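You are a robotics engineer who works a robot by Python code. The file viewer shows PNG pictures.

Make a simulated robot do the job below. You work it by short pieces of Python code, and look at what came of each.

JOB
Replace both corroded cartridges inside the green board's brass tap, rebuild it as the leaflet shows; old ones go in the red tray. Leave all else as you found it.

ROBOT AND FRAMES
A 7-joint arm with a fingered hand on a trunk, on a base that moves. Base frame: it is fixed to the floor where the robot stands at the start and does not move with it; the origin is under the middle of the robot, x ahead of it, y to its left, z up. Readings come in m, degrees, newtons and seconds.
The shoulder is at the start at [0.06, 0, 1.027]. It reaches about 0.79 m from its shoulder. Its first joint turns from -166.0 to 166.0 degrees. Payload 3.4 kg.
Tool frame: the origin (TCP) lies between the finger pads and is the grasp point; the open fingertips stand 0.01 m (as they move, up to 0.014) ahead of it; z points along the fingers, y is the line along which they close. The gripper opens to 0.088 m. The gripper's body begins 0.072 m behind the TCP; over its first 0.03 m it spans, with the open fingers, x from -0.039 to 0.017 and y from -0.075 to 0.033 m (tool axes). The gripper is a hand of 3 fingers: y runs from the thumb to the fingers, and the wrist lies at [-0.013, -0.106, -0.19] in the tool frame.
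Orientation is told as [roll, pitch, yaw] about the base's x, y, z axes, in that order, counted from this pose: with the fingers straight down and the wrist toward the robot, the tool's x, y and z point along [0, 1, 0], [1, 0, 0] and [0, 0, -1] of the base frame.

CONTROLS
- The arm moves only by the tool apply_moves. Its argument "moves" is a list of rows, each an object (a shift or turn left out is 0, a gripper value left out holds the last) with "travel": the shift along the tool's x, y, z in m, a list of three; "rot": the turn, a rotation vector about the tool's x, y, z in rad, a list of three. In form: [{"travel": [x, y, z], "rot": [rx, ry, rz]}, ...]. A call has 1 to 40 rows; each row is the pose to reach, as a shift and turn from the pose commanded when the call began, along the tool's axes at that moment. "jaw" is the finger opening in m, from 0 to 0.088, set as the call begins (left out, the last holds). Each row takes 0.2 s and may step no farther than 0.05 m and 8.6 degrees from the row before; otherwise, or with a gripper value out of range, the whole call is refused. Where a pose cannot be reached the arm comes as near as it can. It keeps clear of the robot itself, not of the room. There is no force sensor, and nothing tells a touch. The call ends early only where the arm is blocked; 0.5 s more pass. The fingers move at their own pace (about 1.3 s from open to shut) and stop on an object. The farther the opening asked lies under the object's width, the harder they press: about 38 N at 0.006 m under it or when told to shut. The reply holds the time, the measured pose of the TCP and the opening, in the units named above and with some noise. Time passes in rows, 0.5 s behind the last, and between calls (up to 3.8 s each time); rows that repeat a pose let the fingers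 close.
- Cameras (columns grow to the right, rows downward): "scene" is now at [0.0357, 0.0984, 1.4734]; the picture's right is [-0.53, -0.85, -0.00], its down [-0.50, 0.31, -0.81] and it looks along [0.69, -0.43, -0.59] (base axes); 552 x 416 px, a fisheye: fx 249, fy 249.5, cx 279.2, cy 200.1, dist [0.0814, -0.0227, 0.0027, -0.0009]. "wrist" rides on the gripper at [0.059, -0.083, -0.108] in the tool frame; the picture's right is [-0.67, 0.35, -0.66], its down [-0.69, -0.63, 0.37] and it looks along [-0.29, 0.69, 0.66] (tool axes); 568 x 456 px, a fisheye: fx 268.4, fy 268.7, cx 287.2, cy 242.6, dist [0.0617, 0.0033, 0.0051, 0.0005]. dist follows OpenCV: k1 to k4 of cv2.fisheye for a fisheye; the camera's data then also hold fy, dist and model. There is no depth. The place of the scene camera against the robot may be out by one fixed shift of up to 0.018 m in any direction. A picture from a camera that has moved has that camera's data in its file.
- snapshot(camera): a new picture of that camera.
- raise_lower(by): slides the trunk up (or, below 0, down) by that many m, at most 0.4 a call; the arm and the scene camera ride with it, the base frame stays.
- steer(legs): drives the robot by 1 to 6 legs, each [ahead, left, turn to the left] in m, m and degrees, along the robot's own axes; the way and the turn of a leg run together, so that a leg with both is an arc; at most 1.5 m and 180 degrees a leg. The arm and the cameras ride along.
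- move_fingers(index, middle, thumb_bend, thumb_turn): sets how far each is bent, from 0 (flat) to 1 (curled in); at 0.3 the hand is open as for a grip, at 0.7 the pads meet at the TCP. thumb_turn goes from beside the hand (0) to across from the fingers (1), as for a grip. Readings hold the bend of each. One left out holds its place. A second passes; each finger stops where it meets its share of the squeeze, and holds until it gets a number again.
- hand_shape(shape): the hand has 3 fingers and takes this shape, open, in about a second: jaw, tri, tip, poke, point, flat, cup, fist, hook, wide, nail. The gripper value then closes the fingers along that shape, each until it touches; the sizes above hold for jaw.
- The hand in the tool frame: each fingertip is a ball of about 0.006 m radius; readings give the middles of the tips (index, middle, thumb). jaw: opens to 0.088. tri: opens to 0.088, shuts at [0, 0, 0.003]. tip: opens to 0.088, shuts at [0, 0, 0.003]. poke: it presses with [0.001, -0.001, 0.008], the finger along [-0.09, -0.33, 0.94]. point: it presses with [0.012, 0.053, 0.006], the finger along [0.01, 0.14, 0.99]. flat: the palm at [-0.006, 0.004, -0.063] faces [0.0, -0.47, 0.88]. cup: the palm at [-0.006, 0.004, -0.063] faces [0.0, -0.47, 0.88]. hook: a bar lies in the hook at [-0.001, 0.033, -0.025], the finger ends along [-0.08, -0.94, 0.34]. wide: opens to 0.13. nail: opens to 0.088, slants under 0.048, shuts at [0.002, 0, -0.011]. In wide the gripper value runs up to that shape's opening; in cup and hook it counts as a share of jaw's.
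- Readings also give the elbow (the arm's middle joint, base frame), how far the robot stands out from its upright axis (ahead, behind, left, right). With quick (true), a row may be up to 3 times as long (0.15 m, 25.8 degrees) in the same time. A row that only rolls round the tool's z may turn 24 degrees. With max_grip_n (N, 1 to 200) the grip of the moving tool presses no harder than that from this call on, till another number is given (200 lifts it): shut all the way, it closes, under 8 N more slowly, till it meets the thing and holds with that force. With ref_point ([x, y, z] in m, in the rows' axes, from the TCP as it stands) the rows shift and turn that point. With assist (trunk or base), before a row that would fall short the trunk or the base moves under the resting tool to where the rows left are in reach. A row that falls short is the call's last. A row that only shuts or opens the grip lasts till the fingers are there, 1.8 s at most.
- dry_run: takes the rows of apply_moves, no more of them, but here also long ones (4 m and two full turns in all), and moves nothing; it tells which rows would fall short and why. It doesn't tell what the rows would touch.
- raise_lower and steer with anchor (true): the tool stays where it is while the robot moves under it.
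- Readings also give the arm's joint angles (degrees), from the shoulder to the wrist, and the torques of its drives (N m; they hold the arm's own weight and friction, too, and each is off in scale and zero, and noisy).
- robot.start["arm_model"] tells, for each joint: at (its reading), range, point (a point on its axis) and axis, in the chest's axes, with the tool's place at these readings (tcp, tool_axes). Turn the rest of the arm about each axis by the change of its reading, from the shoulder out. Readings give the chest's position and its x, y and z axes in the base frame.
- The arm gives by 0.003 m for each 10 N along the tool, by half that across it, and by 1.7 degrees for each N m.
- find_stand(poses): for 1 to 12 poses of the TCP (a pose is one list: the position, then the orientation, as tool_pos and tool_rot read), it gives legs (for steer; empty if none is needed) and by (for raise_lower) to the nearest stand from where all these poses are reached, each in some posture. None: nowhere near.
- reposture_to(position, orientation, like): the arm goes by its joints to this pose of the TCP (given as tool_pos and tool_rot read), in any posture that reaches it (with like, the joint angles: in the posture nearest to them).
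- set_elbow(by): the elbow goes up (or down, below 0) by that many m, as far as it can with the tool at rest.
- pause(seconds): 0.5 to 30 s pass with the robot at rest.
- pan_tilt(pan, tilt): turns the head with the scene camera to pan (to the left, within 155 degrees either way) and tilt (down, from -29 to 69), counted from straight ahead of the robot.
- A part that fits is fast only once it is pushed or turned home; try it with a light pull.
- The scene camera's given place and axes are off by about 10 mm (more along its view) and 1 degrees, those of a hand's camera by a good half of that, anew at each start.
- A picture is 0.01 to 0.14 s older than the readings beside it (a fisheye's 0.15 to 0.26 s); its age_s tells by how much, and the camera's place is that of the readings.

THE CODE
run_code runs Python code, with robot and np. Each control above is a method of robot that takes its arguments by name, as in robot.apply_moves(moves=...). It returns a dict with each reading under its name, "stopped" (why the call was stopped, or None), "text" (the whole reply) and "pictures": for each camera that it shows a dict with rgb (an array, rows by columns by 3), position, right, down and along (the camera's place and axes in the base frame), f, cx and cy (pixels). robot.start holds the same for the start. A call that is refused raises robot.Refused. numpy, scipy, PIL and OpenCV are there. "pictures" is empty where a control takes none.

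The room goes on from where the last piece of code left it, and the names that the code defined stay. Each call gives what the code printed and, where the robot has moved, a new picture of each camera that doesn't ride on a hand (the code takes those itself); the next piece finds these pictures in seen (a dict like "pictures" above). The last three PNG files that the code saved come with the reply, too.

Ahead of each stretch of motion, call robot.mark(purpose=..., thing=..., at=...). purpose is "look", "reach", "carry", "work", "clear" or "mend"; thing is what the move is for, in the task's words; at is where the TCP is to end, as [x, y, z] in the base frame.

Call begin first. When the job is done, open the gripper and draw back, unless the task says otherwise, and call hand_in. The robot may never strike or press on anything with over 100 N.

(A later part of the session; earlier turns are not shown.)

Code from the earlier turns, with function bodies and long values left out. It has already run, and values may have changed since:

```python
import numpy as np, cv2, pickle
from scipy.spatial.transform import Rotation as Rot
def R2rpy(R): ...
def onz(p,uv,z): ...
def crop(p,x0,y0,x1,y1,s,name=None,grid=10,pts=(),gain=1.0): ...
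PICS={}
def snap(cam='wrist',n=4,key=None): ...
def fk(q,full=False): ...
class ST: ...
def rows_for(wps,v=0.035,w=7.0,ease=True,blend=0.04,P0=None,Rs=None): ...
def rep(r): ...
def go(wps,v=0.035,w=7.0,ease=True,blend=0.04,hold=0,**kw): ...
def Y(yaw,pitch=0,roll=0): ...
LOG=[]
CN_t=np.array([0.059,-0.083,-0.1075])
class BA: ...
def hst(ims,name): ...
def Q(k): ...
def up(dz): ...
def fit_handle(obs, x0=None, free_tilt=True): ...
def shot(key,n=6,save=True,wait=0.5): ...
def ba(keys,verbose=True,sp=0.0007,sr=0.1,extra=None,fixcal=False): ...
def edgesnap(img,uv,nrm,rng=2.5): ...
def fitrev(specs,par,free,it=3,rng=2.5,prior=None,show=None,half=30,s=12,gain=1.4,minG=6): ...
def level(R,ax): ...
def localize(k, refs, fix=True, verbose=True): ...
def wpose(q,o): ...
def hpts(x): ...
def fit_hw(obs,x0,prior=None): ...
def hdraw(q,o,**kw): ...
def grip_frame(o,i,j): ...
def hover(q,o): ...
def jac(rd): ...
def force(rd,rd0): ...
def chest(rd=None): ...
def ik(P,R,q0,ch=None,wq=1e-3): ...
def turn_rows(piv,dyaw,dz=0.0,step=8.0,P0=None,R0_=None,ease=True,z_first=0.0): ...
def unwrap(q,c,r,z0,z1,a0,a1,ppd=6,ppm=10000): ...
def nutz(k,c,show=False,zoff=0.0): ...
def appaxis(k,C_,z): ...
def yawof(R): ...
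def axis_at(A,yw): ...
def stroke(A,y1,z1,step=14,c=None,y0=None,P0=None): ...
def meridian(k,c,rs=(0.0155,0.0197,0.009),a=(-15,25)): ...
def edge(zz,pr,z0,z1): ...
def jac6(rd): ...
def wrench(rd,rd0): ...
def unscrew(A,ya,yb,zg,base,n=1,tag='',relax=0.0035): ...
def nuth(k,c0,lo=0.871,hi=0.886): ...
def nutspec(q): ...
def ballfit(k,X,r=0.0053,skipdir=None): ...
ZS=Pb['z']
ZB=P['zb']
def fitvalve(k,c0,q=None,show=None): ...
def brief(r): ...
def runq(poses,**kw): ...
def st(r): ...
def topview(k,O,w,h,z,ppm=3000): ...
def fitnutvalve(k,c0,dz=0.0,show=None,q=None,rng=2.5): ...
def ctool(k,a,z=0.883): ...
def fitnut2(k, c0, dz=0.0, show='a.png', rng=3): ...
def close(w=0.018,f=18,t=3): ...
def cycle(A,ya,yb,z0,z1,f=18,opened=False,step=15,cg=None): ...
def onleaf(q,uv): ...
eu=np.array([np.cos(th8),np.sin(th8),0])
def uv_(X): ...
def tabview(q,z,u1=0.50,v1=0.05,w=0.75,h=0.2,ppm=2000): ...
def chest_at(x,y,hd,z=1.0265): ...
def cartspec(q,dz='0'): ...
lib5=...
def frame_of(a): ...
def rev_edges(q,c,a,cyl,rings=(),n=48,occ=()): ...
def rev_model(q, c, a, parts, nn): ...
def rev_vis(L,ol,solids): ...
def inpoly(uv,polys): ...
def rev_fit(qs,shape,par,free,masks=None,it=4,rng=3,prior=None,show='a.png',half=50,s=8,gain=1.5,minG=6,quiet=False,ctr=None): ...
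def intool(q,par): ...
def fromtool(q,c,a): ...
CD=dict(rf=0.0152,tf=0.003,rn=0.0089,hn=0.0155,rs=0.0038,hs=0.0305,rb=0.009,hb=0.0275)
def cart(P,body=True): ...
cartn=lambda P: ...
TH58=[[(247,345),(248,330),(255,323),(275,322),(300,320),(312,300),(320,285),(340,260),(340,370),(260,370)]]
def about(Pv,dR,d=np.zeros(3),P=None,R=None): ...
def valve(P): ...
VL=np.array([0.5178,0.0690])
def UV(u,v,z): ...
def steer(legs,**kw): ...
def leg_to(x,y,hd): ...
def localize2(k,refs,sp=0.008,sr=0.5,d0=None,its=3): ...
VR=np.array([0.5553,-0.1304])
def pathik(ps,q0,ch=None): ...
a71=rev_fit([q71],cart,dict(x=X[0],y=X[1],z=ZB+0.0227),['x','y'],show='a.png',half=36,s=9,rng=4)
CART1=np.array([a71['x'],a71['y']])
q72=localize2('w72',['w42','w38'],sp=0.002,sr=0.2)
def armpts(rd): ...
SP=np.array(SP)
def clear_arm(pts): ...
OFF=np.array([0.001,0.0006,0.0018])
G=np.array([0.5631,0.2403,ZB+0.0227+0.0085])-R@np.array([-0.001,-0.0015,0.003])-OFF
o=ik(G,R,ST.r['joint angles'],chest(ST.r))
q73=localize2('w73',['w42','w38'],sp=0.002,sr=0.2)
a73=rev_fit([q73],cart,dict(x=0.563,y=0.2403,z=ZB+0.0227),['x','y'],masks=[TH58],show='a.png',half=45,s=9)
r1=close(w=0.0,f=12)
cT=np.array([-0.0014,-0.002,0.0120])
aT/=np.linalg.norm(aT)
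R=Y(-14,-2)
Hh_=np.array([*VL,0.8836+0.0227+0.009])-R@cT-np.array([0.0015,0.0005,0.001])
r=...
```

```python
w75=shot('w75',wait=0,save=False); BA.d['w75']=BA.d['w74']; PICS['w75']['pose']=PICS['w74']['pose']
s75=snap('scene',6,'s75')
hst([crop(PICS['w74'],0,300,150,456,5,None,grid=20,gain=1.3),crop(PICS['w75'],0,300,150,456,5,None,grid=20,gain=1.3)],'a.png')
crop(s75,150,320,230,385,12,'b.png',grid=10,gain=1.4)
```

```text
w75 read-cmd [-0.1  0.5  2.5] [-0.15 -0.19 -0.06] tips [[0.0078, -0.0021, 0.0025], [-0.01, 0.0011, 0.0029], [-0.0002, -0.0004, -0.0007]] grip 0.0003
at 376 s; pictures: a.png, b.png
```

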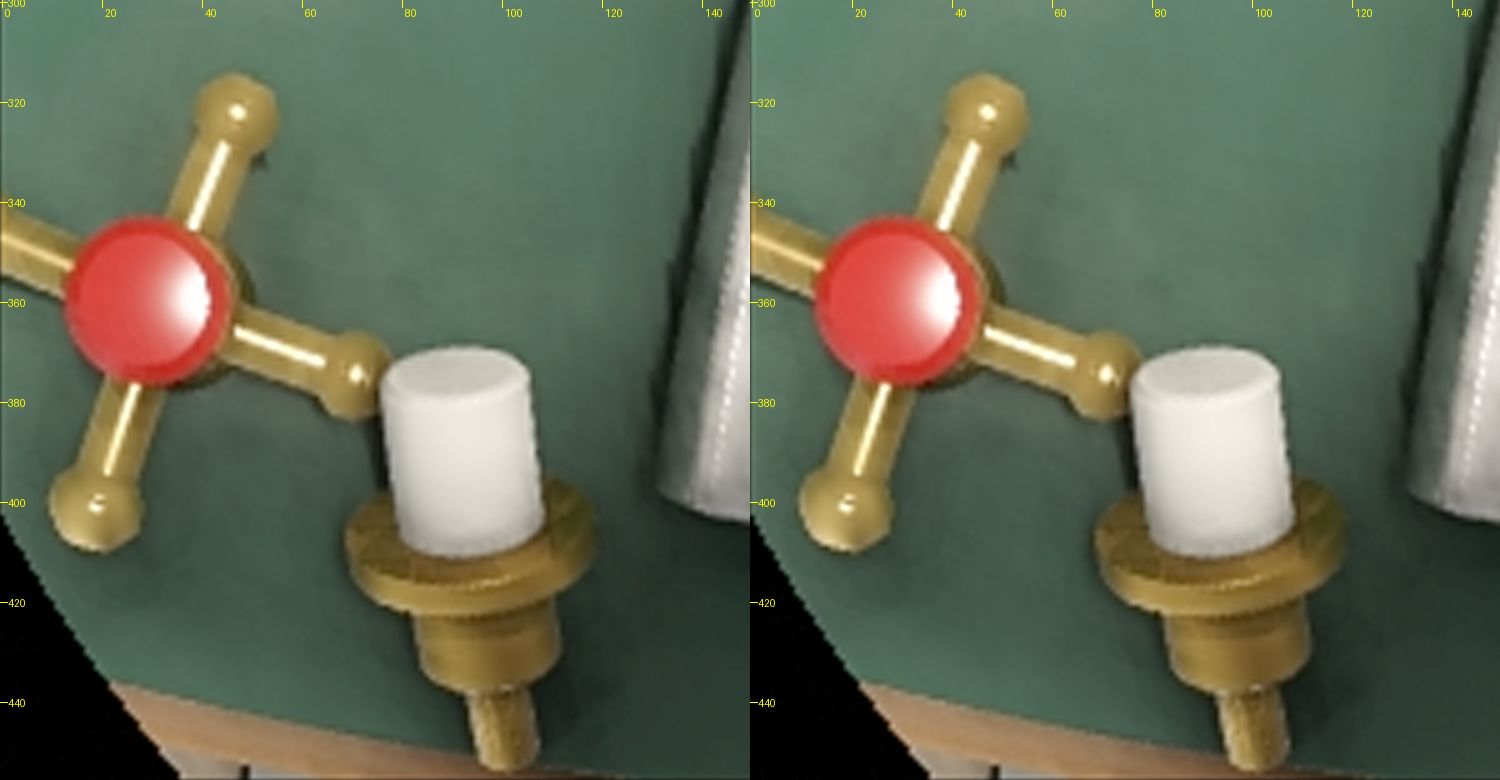

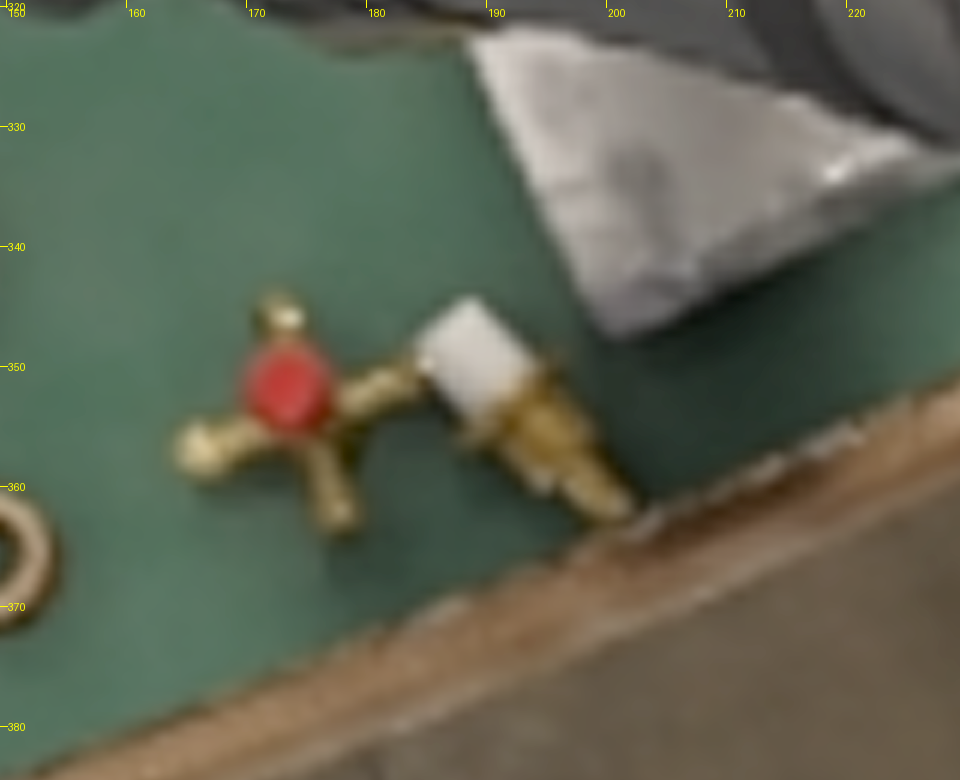

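```python
lib6=lib5.replace("np.array([P['tx'],P['ty'],1.])","axof(P)").replace("a=np.array([par.get('tx',0),par.get('ty',0),1.])","a=axof(par)").replace("0.05 if n in('tx','ty')","0.05 if n in('tx','ty','az','el')").replace("e1=np.cross([0,1.,0],a)","e1=np.cross([0,1.,0] if abs(a[1])<0.9 else [0,0,1.],a)")
def axof(P):
    if 'el' in P: return np.array([np.cos(P['el'])*np.cos(P['az']),np.cos(P['el'])*np.sin(P['az']),np.sin(P['el'])])
    return np.array([P.get('tx',0),P.get('ty',0),1.])
exec(lib6)
def cartall(P):
    g=type('g',(),{**CD,**{k:v for k,v in P.items() if k in CD}})
    parts=[('c',g.rf,0),('c',g.rf,-g.tf),('c',g.rn,g.hn-0.0005),('s',g.rn,0,g.hn),('s',g.rs,g.hn,g.hs),('c',g.rs,g.hs-0.0005),('s',g.rb,-g.hb,-g.tf),('c',g.rb-0.0003,-g.hb),('c',g.rb,-g.tf)]
    return parts,[(g.rf,-g.tf,0),(g.rn,-0.001,g.hn),(g.rs,0,g.hs),(g.rb,-g.hb,0)]
q74=Q('w74')
Xf=onz(q74,(94,410),ZB+0.0145); Xw=onz(q74,(90.5,374),ZB+0.0145+0.008); Xs=onz(q74,(100.5,449),ZB+0.004); print(Xf,Xw,Xs,np.linalg.norm(Xs-Xw))
d=Xs-Xw; az=np.arctan2(d[1],d[0]); el=np.arcsin(d[2]/np.linalg.norm(d))
aL=rev_fit([q74],cartall,dict(x=Xf[0],y=Xf[1],z=Xf[2],az=az,el=el),['x','y','z','az','el'],show=None,rng=3,it=5)
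aL=rev_fit([q74],cartall,{**CD,**aL},['x','y','z','az','el','tf','hb','hn','hs','rb'],show='a.png',rng=2,it=4,half=50,s=9,prior={'z':(ZB+0.0143,0.0005)})
print(np.degrees([aL['az'],aL['el']]))
print('board edge',[uv_(onz(q74,uv,ZB)) for uv in ((22,436),(92,451))],'slab',[np.round(onz(q74,uv,ZS),4) for uv in ((139,402),(178,224.5))])
print('handle balls',[np.round(onz(q74,uv,ZB+0.014),4) for uv in ((47,322),(71,374.5),(19,401))])
```

```text
[0.43005308 0.13094727 0.84398372] [0.44980744 0.14143884 0.85198372] [0.40644836 0.11775735 0.83348372] 0.05275483350624513
{'x': '0.4310+-0.05', 'y': '0.1312+-0.05', 'z': '0.8467+-0.34', 'az': '-2.6330+-1.98', 'el': '-0.3220+-4.28'} n 201 cost 1.84
{'x': '0.4303+-0.10', 'y': '0.1308+-0.08', 'z': '0.8468+-0.63', 'az': '-2.6328+-1.70', 'el': '-0.3323+-5.26', 'tf': '0.0040+-0.08', 'hb': '0.0237+-0.13', 'hn': '0.0144+-0.13', 'hs': '0.0291+-0.22', 'rb': '0.0087+-0.05'} n 204 cost 0.61
[-150.84965125  -19.03873076]
board edge [array([0.416, 0.107, 0.829]), array([0.416, 0.063, 0.829])] slab [array([0.4448, 0.1085, 0.8566]), array([0.5751, 0.1323, 0.8566])]
handle balls [array([0.4668, 0.1792, 0.8435]), array([0.4447, 0.1519, 0.8435]), array([0.4175, 0.1738, 0.8435])]
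at 376 s; pictures: a.png
```

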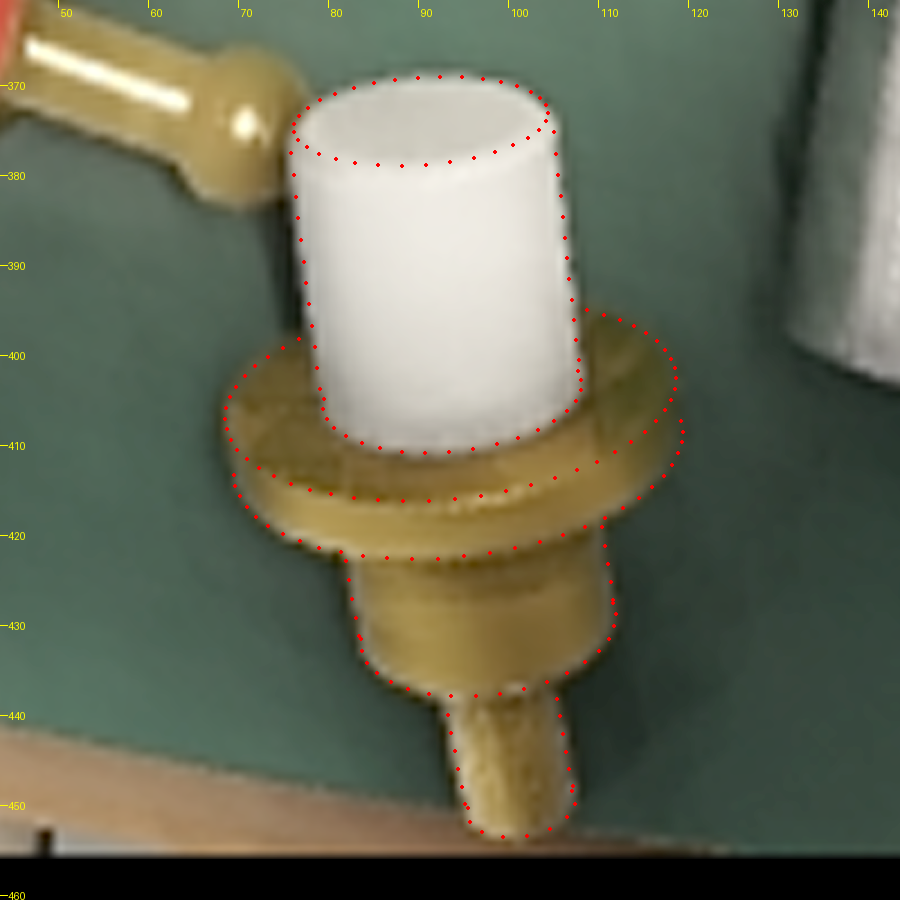

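```python
last=None
for P_,R_,rd in LOG:
    key=(round(rd['grip_width'],3))
    if key!=last: print(rd['time_s'],rd['grip_width'],rd['bend'],np.round(np.array(rd['fingertips'])*1e3,1).tolist())
    last=key
```

```text
, 0.58, 0.55, 1.0] [[6.9, 19.2, 4.4], [-8.6, 18.1, 4.3], [0.1, -27.1, 2.3]]
89.4 0.0512 [0.47, 0.47, 0.47, 1.0] [[5.2, 31.2, 2.6], [-9.3, 30.4, 3.6], [-0.9, -32.1, 3.3]]
90.9 0.0333 [0.57, 0.57, 0.55, 1.0] [[5.3, 20.6, 3.1], [-8.8, 20.7, 3.1], [0.4, -25.2, 2.0]]
93.2 0.0288 [0.57, 0.57, 0.55, 1.0] [[6.4, 19.7, 3.0], [-8.8, 20.7, 3.1], [-0.2, -25.4, 3.5]]
96.3 0.0505 [0.47, 0.47, 0.47, 1.0] [[5.7, 31.3, 4.4], [-9.1, 30.7, 3.1], [0.1, -32.2, 1.6]]
98.1 0.0307 [0.58, 0.59, 0.55, 1.0] [[5.8, 18.1, 2.9], [-9.8, 18.7, 2.4], [-0.3, -26.3, 3.1]]
100.5 0.0286 [0.57, 0.58, 0.55, 1.0] [[5.2, 20.1, 4.3], [-9.8, 18.7, 2.4], [0.2, -26.4, 2.1]]
102.9 0.0493 [0.47, 0.47, 0.48, 1.0] [[4.8, 30.9, 2.5], [-10.3, 30.8, 3.8], [0.2, -32.0, 1.8]]
104.4 0.0335 [0.56, 0.57, 0.54, 1.0] [[5.2, 20.6, 2.5], [-8.7, 21.9, 2.7], [0.1, -25.4, 3.3]]
106.7 0.0288 [0.57, 0.58, 0.55, 1.0] [[5.6, 21.2, 3.7], [-9.3, 19.3, 3.6], [0.7, -24.5, 2.3]]
109.1 0.0516 [0.47, 0.47, 0.45, 1.0] [[4.5, 30.8, 3.4], [-10.5, 30.2, 3.8], [-1.1, -32.0, 3.1]]
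110.8 0.0292 [0.57, 0.58, 0.55, 1.0] [[5.8, 19.4, 3.2], [-10.5, 18.6, 3.2], [0.4, -25.9, 3.1]]
116.0 0.0504 [0.47, 0.47, 0.47, 0.99] [[4.9, 31.1, 4.8], [-10.6, 31.5, 4.2], [0.2, -32.5, 3.4]]
117.7 0.0308 [0.57, 0.58, 0.55, 1.0] [[6.1, 20.4, 3.1], [-10.5, 18.7, 4.7], [-0.2, -26.9, 3.4]]
120.2 0.0293 [0.57, 0.58, 0.55, 1.0] [[5.1, 19.6, 3.0], [-9.1, 18.9, 4.3], [0.4, -26.7, 2.2]]
122.8 0.052 [0.47, 0.47, 0.46, 0.99] [[4.6, 31.1, 3.9], [-9.0, 31.0, 2.6], [-0.2, -31.9, 3.3]]
124.3 0.0314 [0.57, 0.57, 0.55, 1.0] [[4.2, 20.6, 3.3], [-9.7, 19.8, 3.1], [0.9, -25.5, 2.1]]
126.8 0.0285 [0.57, 0.57, 0.55, 1.0] [[5.7, 19.7, 3.1], [-8.7, 20.5, 4.2], [1.1, -25.8, 3.2]]
129.3 0.0514 [0.47, 0.47, 0.46, 0.99] [[5.2, 30.8, 4.5], [-9.0, 31.6, 3.9], [0.2, -32.1, 2.5]]
130.7 0.0322 [0.58, 0.57, 0.53, 1.0] [[4.4, 20.5, 2.2], [-9.9, 19.5, 2.9], [-0.2, -25.7, 3.0]]
133.2 0.0289 [0.58, 0.57, 0.55, 1.0] [[6.6, 18.9, 3.4], [-8.5, 20.0, 3.6], [0.8, -26.9, 2.2]]
136.2 0.0505 [0.47, 0.48, 0.47, 0.99] [[5.1, 31.0, 3.8], [-8.8, 31.5, 2.8], [0.6, -32.3, 2.8]]
137.7 0.0327 [0.57, 0.58, 0.55, 1.0] [[4.9, 20.2, 2.9], [-9.2, 20.0, 3.2], [0.0, -25.2, 1.8]]
140.3 0.0286 [0.58, 0.58, 0.55, 1.0] [[5.3, 19.0, 3.4], [-10.1, 19.2, 2.8], [0.9, -25.8, 3.1]]
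142.9 0.0504 [0.47, 0.47, 0.47, 1.0] [[4.8, 31.4, 3.6], [-9.1, 31.3, 2.9], [-0.1, -31.7, 3.3]]
144.4 0.0324 [0.58, 0.58, 0.55, 1.0] [[5.0, 18.7, 2.6], [-10.1, 19.3, 2.6], [-0.6, -26.6, 1.5]]
146.9 0.0286 [0.58, 0.58, 0.56, 1.0] [[5.5, 19.0, 4.7], [-10.1, 19.3, 2.6], [-0.7, -26.2, 2.3]]
153.7 0.0284 [0.58, 0.59, 0.55, 1.0] [[5.5, 19.0, 4.7], [-10.2, 18.6, 2.7], [0.2, -25.6, 1.9]]
156.1 0.0518 [0.46, 0.47, 0.46, 0.99] [[4.6, 33.6, 3.5], [-8.8, 31.7, 3.2], [-0.2, -32.9, 2.0]]
160.4 0.0385 [0.53, 0.53, 0.53, 1.0] [[5.2, 25.3, 2.7], [-8.8, 24.7, 2.3], [-0.2, -26.1, 1.6]]
164.0 0.0168 [0.66, 0.65, 0.62, 1.0] [[4.9, 12.2, 2.1], [-9.2, 12.5, 2.8], [0.0, -15.0, 1.4]]
166.0 0.015 [0.66, 0.66, 0.62, 1.0] [[5.1, 10.9, 2.2], [-10.8, 9.3, 2.8], [1.3, -14.4, 1.5]]
173.9 0.0354 [0.54, 0.54, 0.53, 1.0] [[5.5, 23.2, 2.6], [-9.1, 24.3, 4.2], [0.1, -24.7, 2.3]]
176.3 0.0721 [0.37, 0.37, 0.38, 0.99] [[4.9, 42.1, 4.7], [-8.3, 42.2, 4.0], [-1.3, -41.6, 1.6]]
180.4 0.0415 [0.54, 0.54, 0.51, 1.0] [[5.3, 23.9, 2.8], [-8.8, 24.2, 3.3], [1.0, -31.2, 2.3]]
185.4 0.039 [0.54, 0.54, 0.52, 1.0] [[4.8, 22.9, 3.5], [-8.7, 23.2, 3.1], [1.0, -31.2, 2.3]]
189.4 0.0664 [0.4, 0.4, 0.4, 0.98] [[5.4, 39.1, 2.0], [-8.5, 39.1, 3.4], [0.0, -39.7, 1.4]]
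194.1 0.0562 [0.45, 0.45, 0.44, 0.99] [[4.9, 33.4, 3.2], [-8.7, 33.7, 3.3], [-0.5, -34.3, 2.9]]
198.4 0.0312 [0.57, 0.55, 0.56, 1.0] [[4.9, 20.7, 3.3], [-10.3, 23.4, 3.4], [-0.3, -24.2, 2.3]]
201.2 0.0029 [0.67, 0.68, 0.79, 0.96] [[5.4, 7.5, 3.9], [-10.7, 7.7, 3.8], [12.0, 10.1, -5.6]]
204.4 0.0561 [0.44, 0.45, 0.44, 0.99] [[5.5, 34.2, 3.0], [-8.9, 34.5, 3.4], [0.0, -35.1, 2.8]]
207.7 0.0551 [0.44, 0.45, 0.45, 0.99] [[5.5, 34.2, 3.0], [-8.9, 34.5, 3.4], [0.2, -35.5, 2.3]]
209.1 0.0343 [0.56, 0.56, 0.54, 1.0] [[5.5, 22.6, 2.9], [-8.5, 21.5, 3.2], [0.4, -24.6, 2.8]]
210.1 0.0283 [0.56, 0.58, 0.55, 1.0] [[5.7, 21.8, 3.4], [-9.2, 20.0, 2.9], [0.2, -23.7, 2.9]]
213.9 0.0248 [0.59, 0.57, 0.55, 1.0] [[6.9, 17.9, 2.8], [-7.5, 20.6, 3.7], [-1.4, -23.6, 1.8]]
218.5 0.0291 [0.58, 0.56, 0.58, 1.0] [[6.3, 19.0, 3.7], [-9.4, 22.3, 2.7], [-2.1, -23.9, 2.7]]
220.9 0.0499 [0.47, 0.47, 0.47, 1.0] [[4.9, 31.0, 2.9], [-8.1, 30.7, 2.6], [0.2, -31.6, 1.7]]
222.8 0.032 [0.56, 0.56, 0.55, 1.0] [[5.2, 21.7, 2.4], [-10.3, 21.0, 3.2], [-0.1, -24.3, 1.8]]
225.3 0.0308 [0.56, 0.56, 0.55, 1.0] [[5.3, 21.3, 3.0], [-8.8, 21.0, 3.5], [0.1, -24.8, 1.9]]
226.7 0.0489 [0.48, 0.47, 0.48, 1.0] [[5.4, 30.1, 3.0], [-8.9, 31.5, 2.8], [0.5, -32.6, 2.2]]
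230.8 0.0337 [0.56, 0.57, 0.55, 1.0] [[6.1, 21.8, 3.0], [-9.9, 20.9, 2.1], [0.3, -24.7, 2.5]]
237.4 0.0505 [0.47, 0.48, 0.47, 1.0] [[5.6, 29.9, 2.6], [-9.0, 31.4, 2.8], [-0.3, -32.3, 3.2]]
238.7 0.0322 [0.56, 0.57, 0.55, 1.0] [[6.0, 20.5, 3.8], [-8.8, 21.4, 2.5], [-0.4, -24.5, 3.2]]
245.4 0.0501 [0.47, 0.47, 0.47, 1.0] [[4.6, 31.0, 4.2], [-10.0, 30.9, 2.8], [-0.4, -32.5, 3.1]]
246.7 0.0325 [0.57, 0.57, 0.55, 1.0] [[6.0, 21.3, 2.9], [-8.9, 21.3, 1.6], [0.9, -25.4, 3.2]]
249.6 0.031 [0.55, 0.56, 0.55, 1.0] [[5.7, 22.1, 3.7], [-8.3, 22.4, 2.9], [1.5, -24.1, 2.1]]
253.0 0.0503 [0.47, 0.47, 0.47, 0.99] [[5.7, 31.5, 4.3], [-9.4, 31.4, 2.4], [-0.5, -30.8, 3.6]]
254.4 0.0313 [0.57, 0.56, 0.55, 1.0] [[5.6, 20.6, 3.3], [-8.6, 20.0, 3.0], [1.0, -24.8, 2.7]]
261.2 0.0497 [0.47, 0.47, 0.48, 1.0] [[5.2, 30.8, 3.1], [-9.1, 31.1, 3.4], [0.6, -32.2, 2.7]]
262.5 0.032 [0.56, 0.56, 0.55, 1.0] [[5.4, 20.0, 3.1], [-8.6, 21.6, 3.1], [-0.2, -24.3, 3.3]]
265.3 0.0306 [0.55, 0.56, 0.55, 1.0] [[4.7, 22.2, 3.0], [-8.9, 22.7, 2.9], [-0.1, -24.1, 2.9]]
268.6 0.0506 [0.47, 0.48, 0.47, 1.0] [[5.1, 30.5, 3.5], [-9.7, 30.1, 2.8], [0.0, -32.2, 2.1]]
269.9 0.0318 [0.57, 0.57, 0.55, 1.0] [[5.1, 21.1, 3.6], [-9.4, 20.4, 2.9], [0.3, -24.2, 3.6]]
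272.9 0.0308 [0.56, 0.56, 0.55, 1.0] [[6.2, 21.2, 2.5], [-10.4, 21.8, 2.7], [-0.9, -23.3, 2.2]]
276.4 0.0509 [0.47, 0.47, 0.47, 1.0] [[4.8, 31.0, 4.0], [-8.5, 31.8, 3.7], [-0.7, -32.5, 2.8]]
277.7 0.0321 [0.56, 0.57, 0.55, 1.0] [[4.5, 21.3, 3.2], [-10.2, 19.8, 1.5], [0.9, -24.7, 2.1]]
280.5 0.0308 [0.55, 0.56, 0.55, 1.0] [[5.1, 22.4, 2.9], [-9.2, 21.3, 2.6], [-0.9, -23.9, 3.5]]
283.9 0.0506 [0.47, 0.47, 0.47, 1.0] [[4.7, 30.6, 4.5], [-9.1, 30.6, 3.2], [-0.1, -32.3, 3.2]]
285.2 0.032 [0.57, 0.57, 0.55, 1.0] [[5.9, 21.4, 3.7], [-10.8, 21.4, 2.0], [-0.4, -24.8, 1.8]]
288.1 0.031 [0.56, 0.56, 0.55, 1.0] [[6.1, 22.0, 3.2], [-9.9, 21.2, 3.3], [0.4, -24.4, 2.8]]
291.5 0.0496 [0.47, 0.48, 0.48, 1.0] [[4.6, 30.6, 2.8], [-9.9, 30.1, 3.0], [0.1, -32.6, 1.5]]
292.9 0.0305 [0.56, 0.57, 0.55, 1.0] [[5.6, 20.7, 3.0], [-9.9, 20.4, 2.7], [0.2, -24.3, 3.4]]
304.5 0.0523 [0.47, 0.46, 0.46, 1.0] [[5.3, 31.1, 2.6], [-9.2, 31.7, 2.5], [-0.4, -31.1, 2.9]]
308.0 0.0351 [0.54, 0.54, 0.54, 1.0] [[3.9, 24.4, 2.4], [-9.2, 22.3, 2.5], [0.0, -24.9, 3.3]]
311.9 0.0137 [0.67, 0.7, 0.58, 1.0] [[4.8, 8.3, 4.2], [-8.5, 6.7, 2.7], [0.0, -21.0, 1.7]]
313.1 0.0097 [0.69, 0.7, 0.6, 1.0] [[6.4, 7.6, 3.9], [-9.0, 5.8, 3.4], [-0.7, -18.5, 1.9]]
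318.6 0.0077 [0.67, 0.7, 0.6, 1.0] [[5.0, 6.5, 4.4], [-9.6, 5.0, 3.0], [-0.4, -16.8, 2.4]]
330.9 0.0395 [0.52, 0.53, 0.52, 1.0] [[4.4, 24.3, 2.7], [-8.5, 25.1, 3.2], [0.1, -27.3, 1.9]]
332.3 0.0394 [0.52, 0.53, 0.51, 1.0] [[4.4, 24.3, 2.7], [-8.5, 25.1, 3.2], [-0.1, -25.6, 1.9]]
341.8 0.0124 [0.67, 0.68, 0.62, 1.0] [[4.6, 9.1, 3.3], [-10.1, 8.0, 3.6], [-0.6, -14.9, 2.6]]
343.0 0.0105 [0.67, 0.68, 0.62, 1.0] [[4.6, 9.1, 3.3], [-8.4, 6.7, 3.4], [-0.6, -14.9, 2.6]]
353.6 0.0382 [0.53, 0.52, 0.52, 1.0] [[4.6, 24.8, 4.6], [-10.4, 24.3, 3.2], [-0.6, -25.5, 2.4]]
371.5 0.0094 [0.67, 0.67, 0.62, 1.0] [[5.2, 8.2, 3.9], [-8.9, 9.4, 2.1], [-1.0, -15.1, 2.0]]
372.5 0.0074 [0.69, 0.67, 0.63, 1.0] [[7.1, 6.0, 4.3], [-8.9, 9.4, 2.1], [-1.0, -15.1, 2.0]]
375.2 0.0003 [0.7, 0.71, 0.7, 1.0] [[4.8, 3.4, 2.7], [-8.7, 2.8, 2.8], [-0.1, -5.6, 3.0]]
at 376 s; pictures: none, as the robot has not moved
```

```python
CD.update(tf=0.004,hb=0.0238,hn=0.0147,hs=0.0296,rb=0.0088,rn=0.0088)
aL=rev_fit([q74],cartall,{k:aL[k] for k in('x','y','z','az','el')},['x','y','z','az','el'],show=None,rng=2,it=4,prior={'z':(ZB+0.0143,0.0001)})
Fl=np.array([aL['x'],aL['y'],aL['z']]); al=axof(aL)
def pickpose(Fl,al,T1=72,at=0.0105):
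    h=-np.array([al[0],al[1],0]); h/=np.linalg.norm(h); t=np.radians(T1)
    z=np.sin(t)*h-np.cos(t)*np.array([0,0,1.]); y=np.cross([0,0,1.],h); R=np.stack([np.cross(y,z),y,z],1)
    return Fl+at*al-R@np.array([0,-0.001,0.0023]),R
Gp,Rp=pickpose(Fl,al); print(Gp,R2rpy(Rp)); 
for nm,t in (('idx',[0.005,0.009,0.0033]),('mid',[-0.009,0.009,0.0033]),('th',[0,-0.014,0.0023])):
    X=Gp+Rp@np.array(t); print(nm,np.round(X,4),'a',round((X-Fl)@al*1e3,1))
cam=Gp+Rp@CN_t; print('cam',uv_(cam))
Rins=lambda yw,phi=37: Rot.from_euler('z',yw,degrees=True).as_matrix()@Rot.from_euler('x',phi,degrees=True).as_matrix()@Y(0)
print('a in tool',Rp.T@al, Rins(60).T@np.array([0,0,1.]))
qn=np.array(ST.r['joint angles'])
for bu,bv in ((0.0,-0.12),(-0.05,-0.12),(0.0,-0.25),(0.03,-0.30),(-0.03,-0.22)):
    b=UV(bu,bv,0); ch=chest_at(b[0],b[1],8.5); best=[]
    for q0 in ([0,40,0,110,0,-60,90],[0,40,0,110,0,-60,-90],[0,40,0,110,90,60,0],[0,40,0,110,-90,60,0],[30,40,30,110,-120,60,120],qn):
        o=ik(Gp,Rp,np.array(q0,float),ch); 
        if o[1]<0.5: best.append(np.round(o[0]).astype(int).tolist())
    print(bu,bv,best)
```

```text
{'x': '0.4303+-0.05', 'y': '0.1307+-0.05', 'z': '0.8455+-0.32', 'az': '-2.6323+-1.75', 'el': '-0.3402+-3.18'} n 204 cost 0.7
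[0.41925129 0.12572032 0.84275519] [-7.20000000e+01  1.27222187e-14  1.19177799e+02]
idx [0.4163 0.1344 0.837 ] a 12.7
mid [0.42   0.1365 0.8503] a 4.2
th [0.428  0.1146 0.842 ] a 10.5
cam [ 0.35  -0.057  0.82 ]
a in tool [ 6.08627196e-01  2.43238935e-17 -7.93456323e-01] [ 0.60181502  0.         -0.79863551]
0.0 -0.12 [[-84, 93, -65, 138, -1, -111, -11], [-3, 36, 2, 138, -56, -72, -74], [19, 38, 22, 138, 120, 61, 99], [78, 100, 67, 138, -152, 9, -41], [77, 98, 66, 138, -164, 8, -27], [13, 37, 16, 138, -59, -64, -79]]
-0.05 -0.12 [[-74, 88, -67, 128, -10, -107, -15], [-4, 39, 0, 128, -59, -68, -67], [18, 42, 21, 128, 116, 57, 106], [23, 43, 26, 128, -65, -54, -76], [69, 95, 70, 128, -164, 3, -21], [14, 41, 18, 128, -63, -59, -73]]
0.0 -0.25 [[-73, 49, -40, 129, -20, -76, -47], [-15, 40, 17, 129, -32, -60, -82], [17, 55, 47, 129, 147, 47, 73]]
0.03 -0.3 [[-79, 47, -35, 128, -12, -69, -52], [-21, 42, 21, 128, -19, -59, -88], [9, 59, 51, 128, 160, 50, 62]]
-0.03 -0.22 [[-75, 59, -50, 126, -21, -83, -37], [-11, 40, 12, 126, -40, -60, -76], [19, 52, 42, 126, 137, 46, 84], [53, 111, 74, 127, -164, 22, -29], [53, 111, 74, 127, -164, 22, -29], [53, 111, 74, 127, -164, 22, -28]]
at 376 s; pictures: none, as the robot has not moved
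```

```python
HANDPTS=np.array([[x,y,z] for x in(-0.039,0.017) for y in(-0.075,-0.02,0.033) for z in(-0.072,-0.102,-0.14)]+[[0.059+dx,-0.083+dy,-0.108+dz] for dx in(-.02,.02) for dy in(-.02,.02) for dz in(-.03,.01)]+[[x,y,z] for x in(-0.024,0.02) for y,z in((0.045,-0.06),(0.035,-0.03),(-0.045,-0.04))])
def clear_hand(p,R):
    X=p+HANDPTS@R.T
    ds=np.linalg.norm(X[:,None]-SP[None],axis=2).min()
    u=X@eu; dt=np.where(u>0.408,X[:,2]-0.8295,np.hypot(0.408-u,np.maximum(X[:,2]-0.8295,0))).min()
    return ds,dt
def simulate(ps,q0,ch,every=2):
    o=pathik(ps,q0,ch)
    for i in list(range(0,len(ps),every))+[len(ps)-1]:
        print(i,np.round(ps[i][0],3),np.round(o[i][0]).astype(int),'e',round(o[i][1],2),'arm-spout',clear_arm(o[i][2]).min(),'hand spout/table',np.round(clear_hand(*ps[i]),3),'wrist',np.round(o[i][2][5],2))
    return o
b=UV(-0.04,-0.12,0); ch=chest_at(b[0],b[1],8.5); b0=ST.r['robot x, y, heading']
P0=ST.P+np.array([b[0]-b0[0],b[1]-b0[1],0]); print(b,P0)
Pre=Gp-0.04*Rp[:,2]+[0,0,0.006]
Rm=Rot.from_matrix(ST.R)*Rot.from_rotvec((Rot.from_matrix(ST.R).inv()*Rot.from_matrix(Rp)).as_rotvec()*0.75)
ps=rows_for([(np.array([0.36,0.09,0.90]),Rm.as_matrix()),(Pre,Rp),(Gp,Rp)],v=0.02,w=8,P0=P0,Rs=ST.R)
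o=simulate(ps,qn,ch)
```

```text
[-0.02225829 -0.12451734  0.        ] [0.36701346 0.04805884 0.92636249]
0 [0.367 0.049 0.926] [  8  -4  39 134 -57  35  96] e 0.0 arm-spout 0.177 hand spout/table [0.074 0.128] wrist [0.25 0.06 1.11]
2 [0.366 0.055 0.922] [  7  -5  42 140 -77  32 106] e 0.0 arm-spout 0.19 hand spout/table [0.089 0.127] wrist [0.23 0.06 1.09]
4 [0.365 0.061 0.918] [   7   -5   43  146 -102   33  120] e 0.0 arm-spout 0.202 hand spout/table [0.108 0.124] wrist [0.2  0.05 1.06]
6 [0.364 0.067 0.914] [ -22   -1   16  147 -118   39  122] e 12.43 arm-spout 0.208 hand spout/table [0.127 0.12 ] wrist [0.2  0.05 1.05]
8 [0.363 0.073 0.911] [ -44    3   -6  147 -133   41  123] e 27.98 arm-spout 0.209 hand spout/table [0.146 0.116] wrist [0.2  0.05 1.03]
10 [0.362 0.079 0.907] [ -44    7  -10  147 -153   42  126] e 41.43 arm-spout 0.202 hand spout/table [0.151 0.111] wrist [0.21 0.04 1.02]
12 [0.361 0.085 0.903] [  66   87   83  147 -164   49   33] e 47.75 arm-spout 0.166 hand spout/table [0.147 0.108] wrist [ 0.24 -0.01  1.  ]
14 [0.364 0.092 0.895] [  87  118   73  147 -151   31  -26] e 32.4 arm-spout 0.162 hand spout/table [0.135 0.099] wrist [ 0.25 -0.05  0.96]
16 [0.374 0.1   0.878] [  90  118   69  147 -142   26  -49] e 3.82 arm-spout 0.172 hand spout/table [0.124 0.072] wrist [ 0.25 -0.06  0.94]
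18 [0.389 0.109 0.861] [  79   97   70  139 -134    7  -54] e 0.0 arm-spout 0.156 hand spout/table [0.119 0.042] wrist [ 0.29 -0.07  0.93]
20 [0.413 0.122 0.846] [  73   99   70  132 -134    6  -55] e 0.0 arm-spout 0.147 hand spout/table [0.123 0.012] wrist [ 0.31 -0.06  0.92]
21 [0.419 0.126 0.843] [  72   99   70  130 -134    6  -55] e 0.0 arm-spout 0.145 hand spout/table [0.124 0.007] wrist [ 0.32 -0.05  0.91]
at 376 s; pictures: none, as the robot has not moved
```

```python
def fkw(q,ch):
    P,R,pts=fk(q,True); c,Rc=ch; return c+Rc@P,Rc@R,[c+Rc@p for p in pts]
Pre0=Gp-0.06*Rp[:,2]+[0,0,0.02]
oP=ik(Pre0,Rp,np.array([-4,35,0,130,-59,-68,-67.]),ch); print(np.round(oP[0]),oP[1]); qP=oP[0]
for s_ in np.linspace(0,1,9):
    P_,R_,pts=fkw(qn+(qP-qn)*s_,ch); print(round(s_,2),np.round(P_,3),np.round(R2rpy(R_)),np.round(clear_hand(P_,R_),3),clear_arm(pts).min())
print('--- in')
ps=rows_for([(Gp,Rp)],v=0.02,P0=Pre0,Rs=Rp); o=simulate(ps,qP,ch,3)
print('--- lift, upright, to the right valve')
for yw in (60,30):
    Ri=Rins(yw); Rv=Rins(110,0)
    Pv=np.array([*VR,0.94])
    ps2=rows_for([(Gp+[-0.01,0,0.05],Rp),(np.array([0.36,0.05,0.93]),Rv),(np.array([0.36,-0.16,0.96]),Ri),(Pv,Ri)],v=0.03,w=8,P0=Gp,Rs=Rp)
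    o2=simulate(ps2,o[-1][0],ch,3)
```

```text
[ -2.  24.  -2. 145. -62. -71. -69.] 0.0006580668087069033
0.0 [0.365 0.047 0.928] [ -0.  -2. -14.] [0.072 0.13 ] 0.175
0.12 [0.366 0.058 0.902] [-3.  1.  7.] [0.085 0.101] 0.161
0.25 [0.367 0.068 0.881] [-6.  1. 28.] [0.111 0.079] 0.153
0.38 [0.367 0.077 0.864] [-9. -1. 48.] [0.12  0.066] 0.146
0.5 [0.369 0.086 0.853] [-16.  -5.  66.] [0.116 0.062] 0.143
0.62 [0.37  0.093 0.849] [-26.  -8.  84.] [0.115 0.063] 0.144
0.75 [0.371 0.099 0.852] [-40.  -9.  99.] [0.116 0.07 ] 0.147
0.88 [0.371 0.101 0.863] [-56.  -6. 111.] [0.117 0.069] 0.153
1.0 [0.369 0.098 0.881] [-72.  -0. 119.] [0.113 0.07 ] 0.16
--- in
0 [0.375 0.101 0.877] [ -2  26  -2 143 -61 -71 -69] e 0.0 arm-spout 0.158 hand spout/table [0.113 0.062] wrist [ 0.27 -0.08  0.95]
3 [0.413 0.122 0.847] [ -4  37   0 132 -58 -69 -69] e 0.0 arm-spout 0.139 hand spout/table [0.122 0.013] wrist [ 0.31 -0.06  0.92]
4 [0.419 0.126 0.843] [ -4  38   0 130 -58 -69 -69] e 0.0 arm-spout 0.135 hand spout/table [0.124 0.007] wrist [ 0.32 -0.05  0.91]
--- lift, upright, to the right valve
0 [0.417 0.126 0.854] [ -4  35   0 131 -58 -68 -67] e 0.0 arm-spout 0.135 hand spout/table [0.117 0.018] wrist [ 0.31 -0.05  0.93]
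3 [0.401 0.114 0.899] [ -5  17  -1 136 -70 -55 -44] e 0.0 arm-spout 0.116 hand spout/table [0.089 0.074] wrist [ 0.31 -0.06  1.  ]
6 [0.385 0.089 0.911] [  -7    9   -4  130 -103  -47    5] e 0.0 arm-spout 0.096 hand spout/table [0.07  0.108] wrist [ 0.34 -0.05  1.07]
9 [0.369 0.064 0.923] [  -9   11   -7  117 -130  -59   45] e 0.0 arm-spout 0.074 hand spout/table [0.053 0.131] wrist [ 0.38 -0.05  1.11]
12 [0.36  0.015 0.935] [  -6   16  -12  109 -137  -74   63] e 0.0 arm-spout 0.043 hand spout/table [0.012 0.136] wrist [ 0.41 -0.09  1.12]
15 [ 0.36  -0.066  0.947] [   3   20  -19  106 -135  -85   73] e 0.0 arm-spout 0.103 hand spout/table [0.001 0.141] wrist [ 0.42 -0.19  1.11]
18 [ 0.361 -0.146  0.958] [  13   27  -26   98 -133  -96   85] e 0.0 arm-spout 0.197 hand spout/table [0.077 0.142] wrist [ 0.42 -0.3   1.1 ]
21 [ 0.433 -0.149  0.953] [  16   42  -23   76 -127 -101   96] e 0.0 arm-spout 0.205 hand spout/table [0.073 0.133] wrist [ 0.49 -0.3   1.1 ]
24 [ 0.52  -0.136  0.944] [  21   67  -18   32 -119 -108  115] e 0.01 arm-spout 0.185 hand spout/table [0.076 0.124] wrist [ 0.58 -0.29  1.09]
26 [ 0.555 -0.13   0.94 ] [  23   77  -17   14 -116 -107  123] e 15.87 arm-spout 0.179 hand spout/table [0.08 0.12] wrist [ 0.59 -0.28  1.09]
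0 [0.417 0.126 0.854] [ -4  35   0 131 -58 -68 -67] e 0.0 arm-spout 0.135 hand spout/table [0.117 0.018] wrist [ 0.31 -0.05  0.93]
3 [0.401 0.113 0.899] [ -5  17  -1 136 -70 -55 -43] e 0.0 arm-spout 0.116 hand spout/table [0.089 0.074] wrist [ 0.31 -0.06  1.  ]
6 [0.385 0.088 0.911] [  -7    9   -4  130 -103  -47    6] e 0.0 arm-spout 0.096 hand spout/table [0.07  0.108] wrist [ 0.34 -0.05  1.07]
9 [0.369 0.064 0.923] [  -9   11   -7  117 -130  -59   45] e 0.0 arm-spout 0.073 hand spout/table [0.053 0.131] wrist [ 0.38 -0.05  1.11]
12 [0.36  0.024 0.934] [  -7   15  -12  112 -135  -71   63] e 0.0 arm-spout 0.048 hand spout/table [0.017 0.136] wrist [ 0.41 -0.09  1.12]
15 [ 0.36  -0.034  0.942] [   0   14  -18  115 -130  -75   72] e 0.0 arm-spout 0.088 hand spout/table [0.023 0.14 ] wrist [ 0.39 -0.17  1.11]
18 [ 0.36  -0.092  0.95 ] [   7   14  -25  116 -126  -78   83] e 0.0 arm-spout 0.158 hand spout/table [0.039 0.142] wrist [ 0.37 -0.25  1.1 ]
21 [ 0.361 -0.149  0.958] [  13   15  -31  116 -123  -80   96] e 0.0 arm-spout 0.226 hand spout/table [0.094 0.142] wrist [ 0.34 -0.31  1.1 ]
24 [ 0.432 -0.149  0.953] [  14   27  -28  101 -117  -80  105] e 0.0 arm-spout 0.212 hand spout/table [0.089 0.133] wrist [ 0.4  -0.31  1.1 ]
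27 [ 0.52  -0.136  0.944] [  14   43  -24   77 -112  -81  115] e 0.0 arm-spout 0.21 hand spout/table [0.09  0.124] wrist [ 0.49 -0.3   1.09]
29 [ 0.555 -0.13   0.94 ] [  15   51  -23   64 -111  -82  120] e 0.0 arm-spout 0.197 hand spout/table [0.098 0.12 ] wrist [ 0.53 -0.29  1.08]
at 376 s; pictures: none, as the robot has not moved
```

```python
robot.mark(purpose='mend',thing='fallen new cartridge',at=Gp.tolist())
lg=leg_to(b[0],b[1],ST.r['robot x, y, heading'][2]); print(lg)
r=steer([lg])
def repost(P,R,like):
    r=robot.reposture_to(position=[float(x) for x in P],orientation=[float(x) for x in R2rpy(R)],like=[float(x) for x in like])
    ST.P=np.array(P,float); ST.R=R.copy(); rep(r); return r
if not r['stopped']:
    r=repost(Pre0,Rp,qP)
    w76=shot('w76')
```

```text
[-0.15266362897602667, 0.001160525744894539, 0.0]
t 377.5 stop None pos [0.3667, 0.049, 0.9272] rot [-0.2, -2.3, -13.9] err mm [-2.2 -0.8  0.8] deg [-0.3 -0.2 -0.2] grip 0.0003
   q [7.9, -4.1, 38.3, 133.5, -52.3, 36.3, 93.0] tq [0.03, -3.7, -0.04, -4.58, -0.27, 0.01, 0.01] trunk 1.0256
base [ 0.1289 -0.1031  8.5   ] -> [-0.0195 -0.1248  8.8   ] stands out [0.44, 0.265, 0.279, 0.275]
t 380.7 stop None pos [0.3695, 0.0983, 0.8822] rot [-71.9, -0.1, 119.2] err mm [0.1 0.4 0.9] deg [0.  0.1 0. ] grip 0.0003
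   q [-1.5, 23.6, -1.7, 145.3, -62.1, -70.7, -68.4] tq [0.09, -6.19, 0.42, -2.14, 0.14, -0.62, 0.02] trunk 1.0266
w76 read-cmd [-0.2 -0.6  1. ] [-0.12  0.25 -0.04] tips [[0.0076, -0.0027, 0.0019], [-0.0103, 0.0027, 0.0032], [-0.0011, 0.0016, 0.0003]] grip 0.0003
at 381 s; pictures: scene, w.png
```

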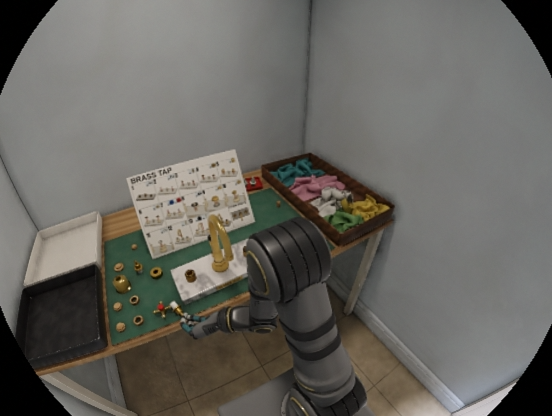

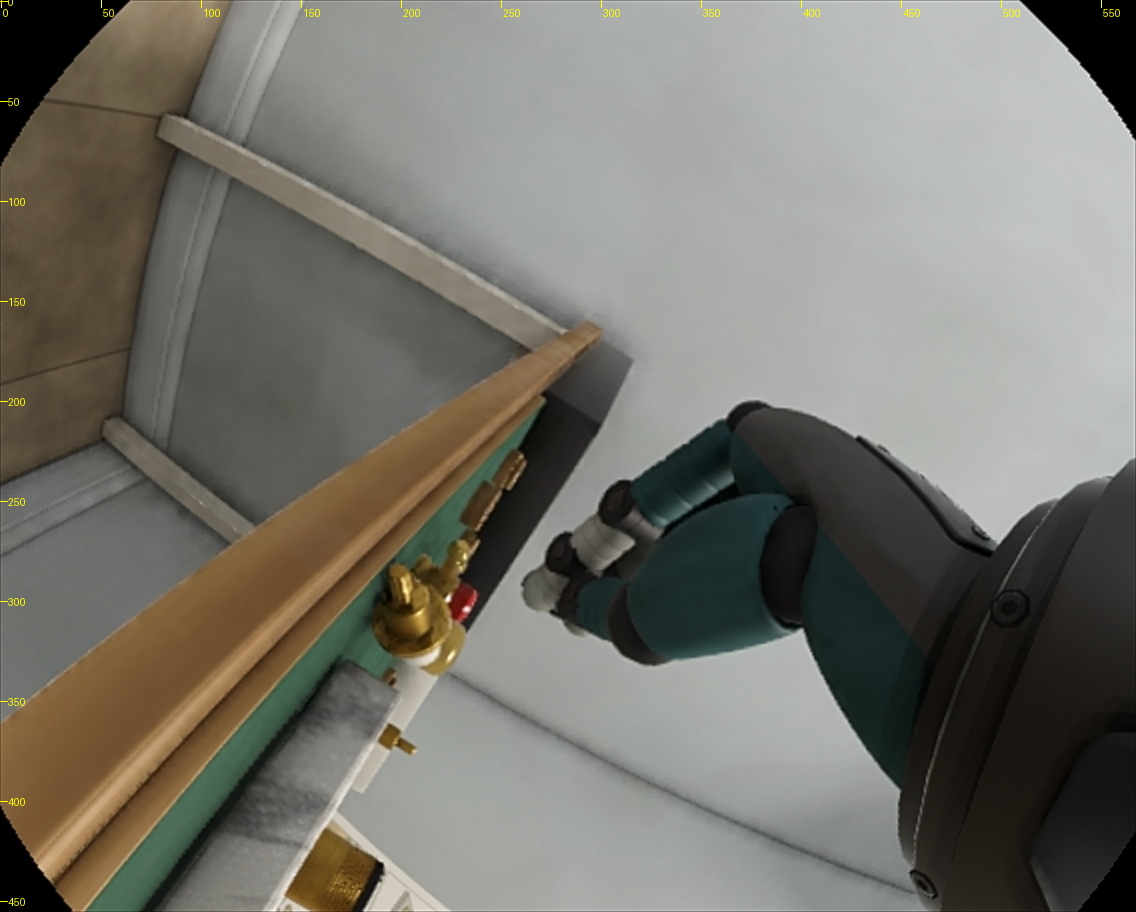

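```python
q76=Q('w76')
a0={k:aL[k] for k in('x','y','z','az','el')}
rev_fit([q76],cartall,a0,[],show='b.png',half=30,s=13)
a76=rev_fit([q76],cartall,a0,['x','y','z','az','el'],show='a.png',rng=3,it=5,half=30,s=13,prior={'az':(aL['az'],0.005),'el':(aL['el'],0.02),'x':(aL['x'],0.001),'y':(aL['y'],0.001)})
print(uv_(q76['position']))
```

```text
{'x': '0.4269+-0.39', 'y': '0.1274+-0.46', 'z': '0.8436+-0.05', 'az': '-2.6268+-4.19', 'el': '-0.3654+-3.52'} n 166 cost 1.51
[ 0.29  -0.082  0.859]
at 381 s; pictures: b.png, a.png
```

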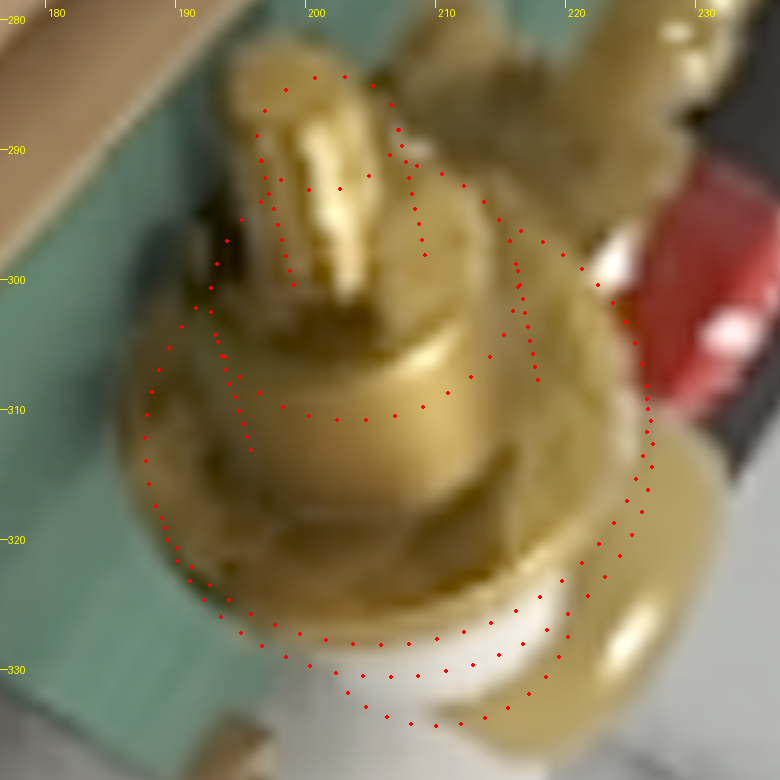

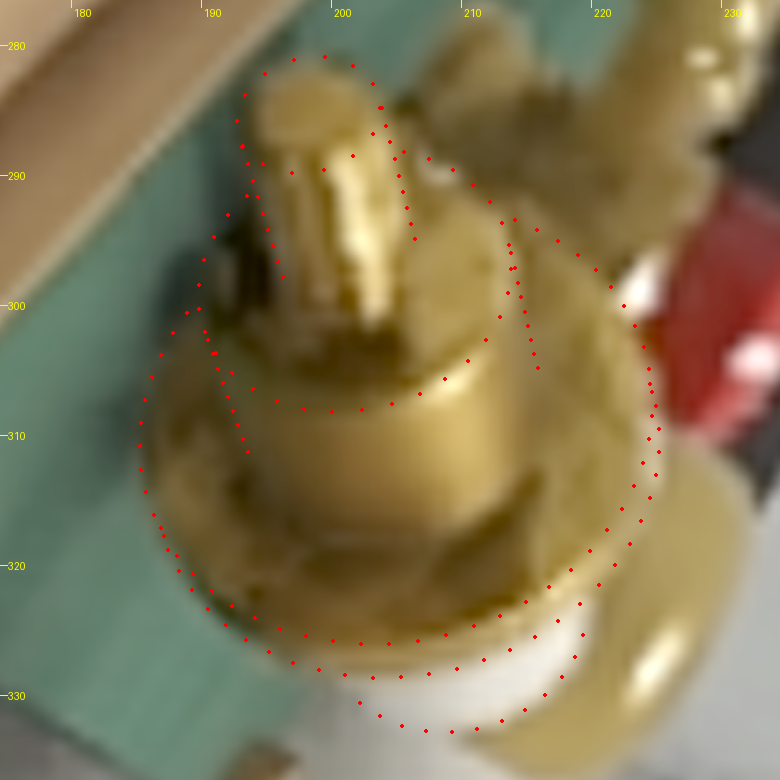

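```python
Fl=np.array([0.4293,0.1313,0.8437]); al=axof(dict(az=aL['az'],el=np.radians(-20.3)))
Gp,Rp=pickpose(Fl,al); print(Gp)
Pre=Gp-0.028*Rp[:,2]+[0,0,0.001]
r=go([(Pre,Rp)],v=0.01,jaw=0.022,max_grip_n=8)
w77=shot('w77'); q77=Q('w77')
a0=dict(x=Fl[0],y=Fl[1],z=Fl[2],az=aL['az'],el=np.radians(-20.3))
TH77=[[(252,335),(254,322),(262,313),(285,311),(306,314),(312,295),(320,285),(340,260),(340,370),(270,360)]]
rev_fit([q77],cartall,a0,[],show='a.png',half=50,s=9,masks=[TH77]);
```

```text
[0.41830436 0.12630566 0.84076791]
t 382.8 stop None pos [0.3928, 0.1143, 0.8499] rot [-71.7, 0.0, 119.2] err mm [-2.3  1.  -0.5] deg [-0.1  0.3  0. ] grip 0.0225
   q [-2.5, 34.0, -0.2, 137.0, -59.0, -70.9, -70.9] tq [0.12, -7.2, 0.42, -2.11, 0.15, -0.7, -0.03] trunk 1.0266
w77 read-cmd [-1.5  0.7  0.1] [-0.18  0.27  0.  ] tips [[0.0054, 0.0181, 0.0047], [-0.0089, 0.0177, 0.0035], [-0.0006, -0.0165, 0.0024]] grip 0.0225
at 383 s; pictures: scene, w.png, a.png
```

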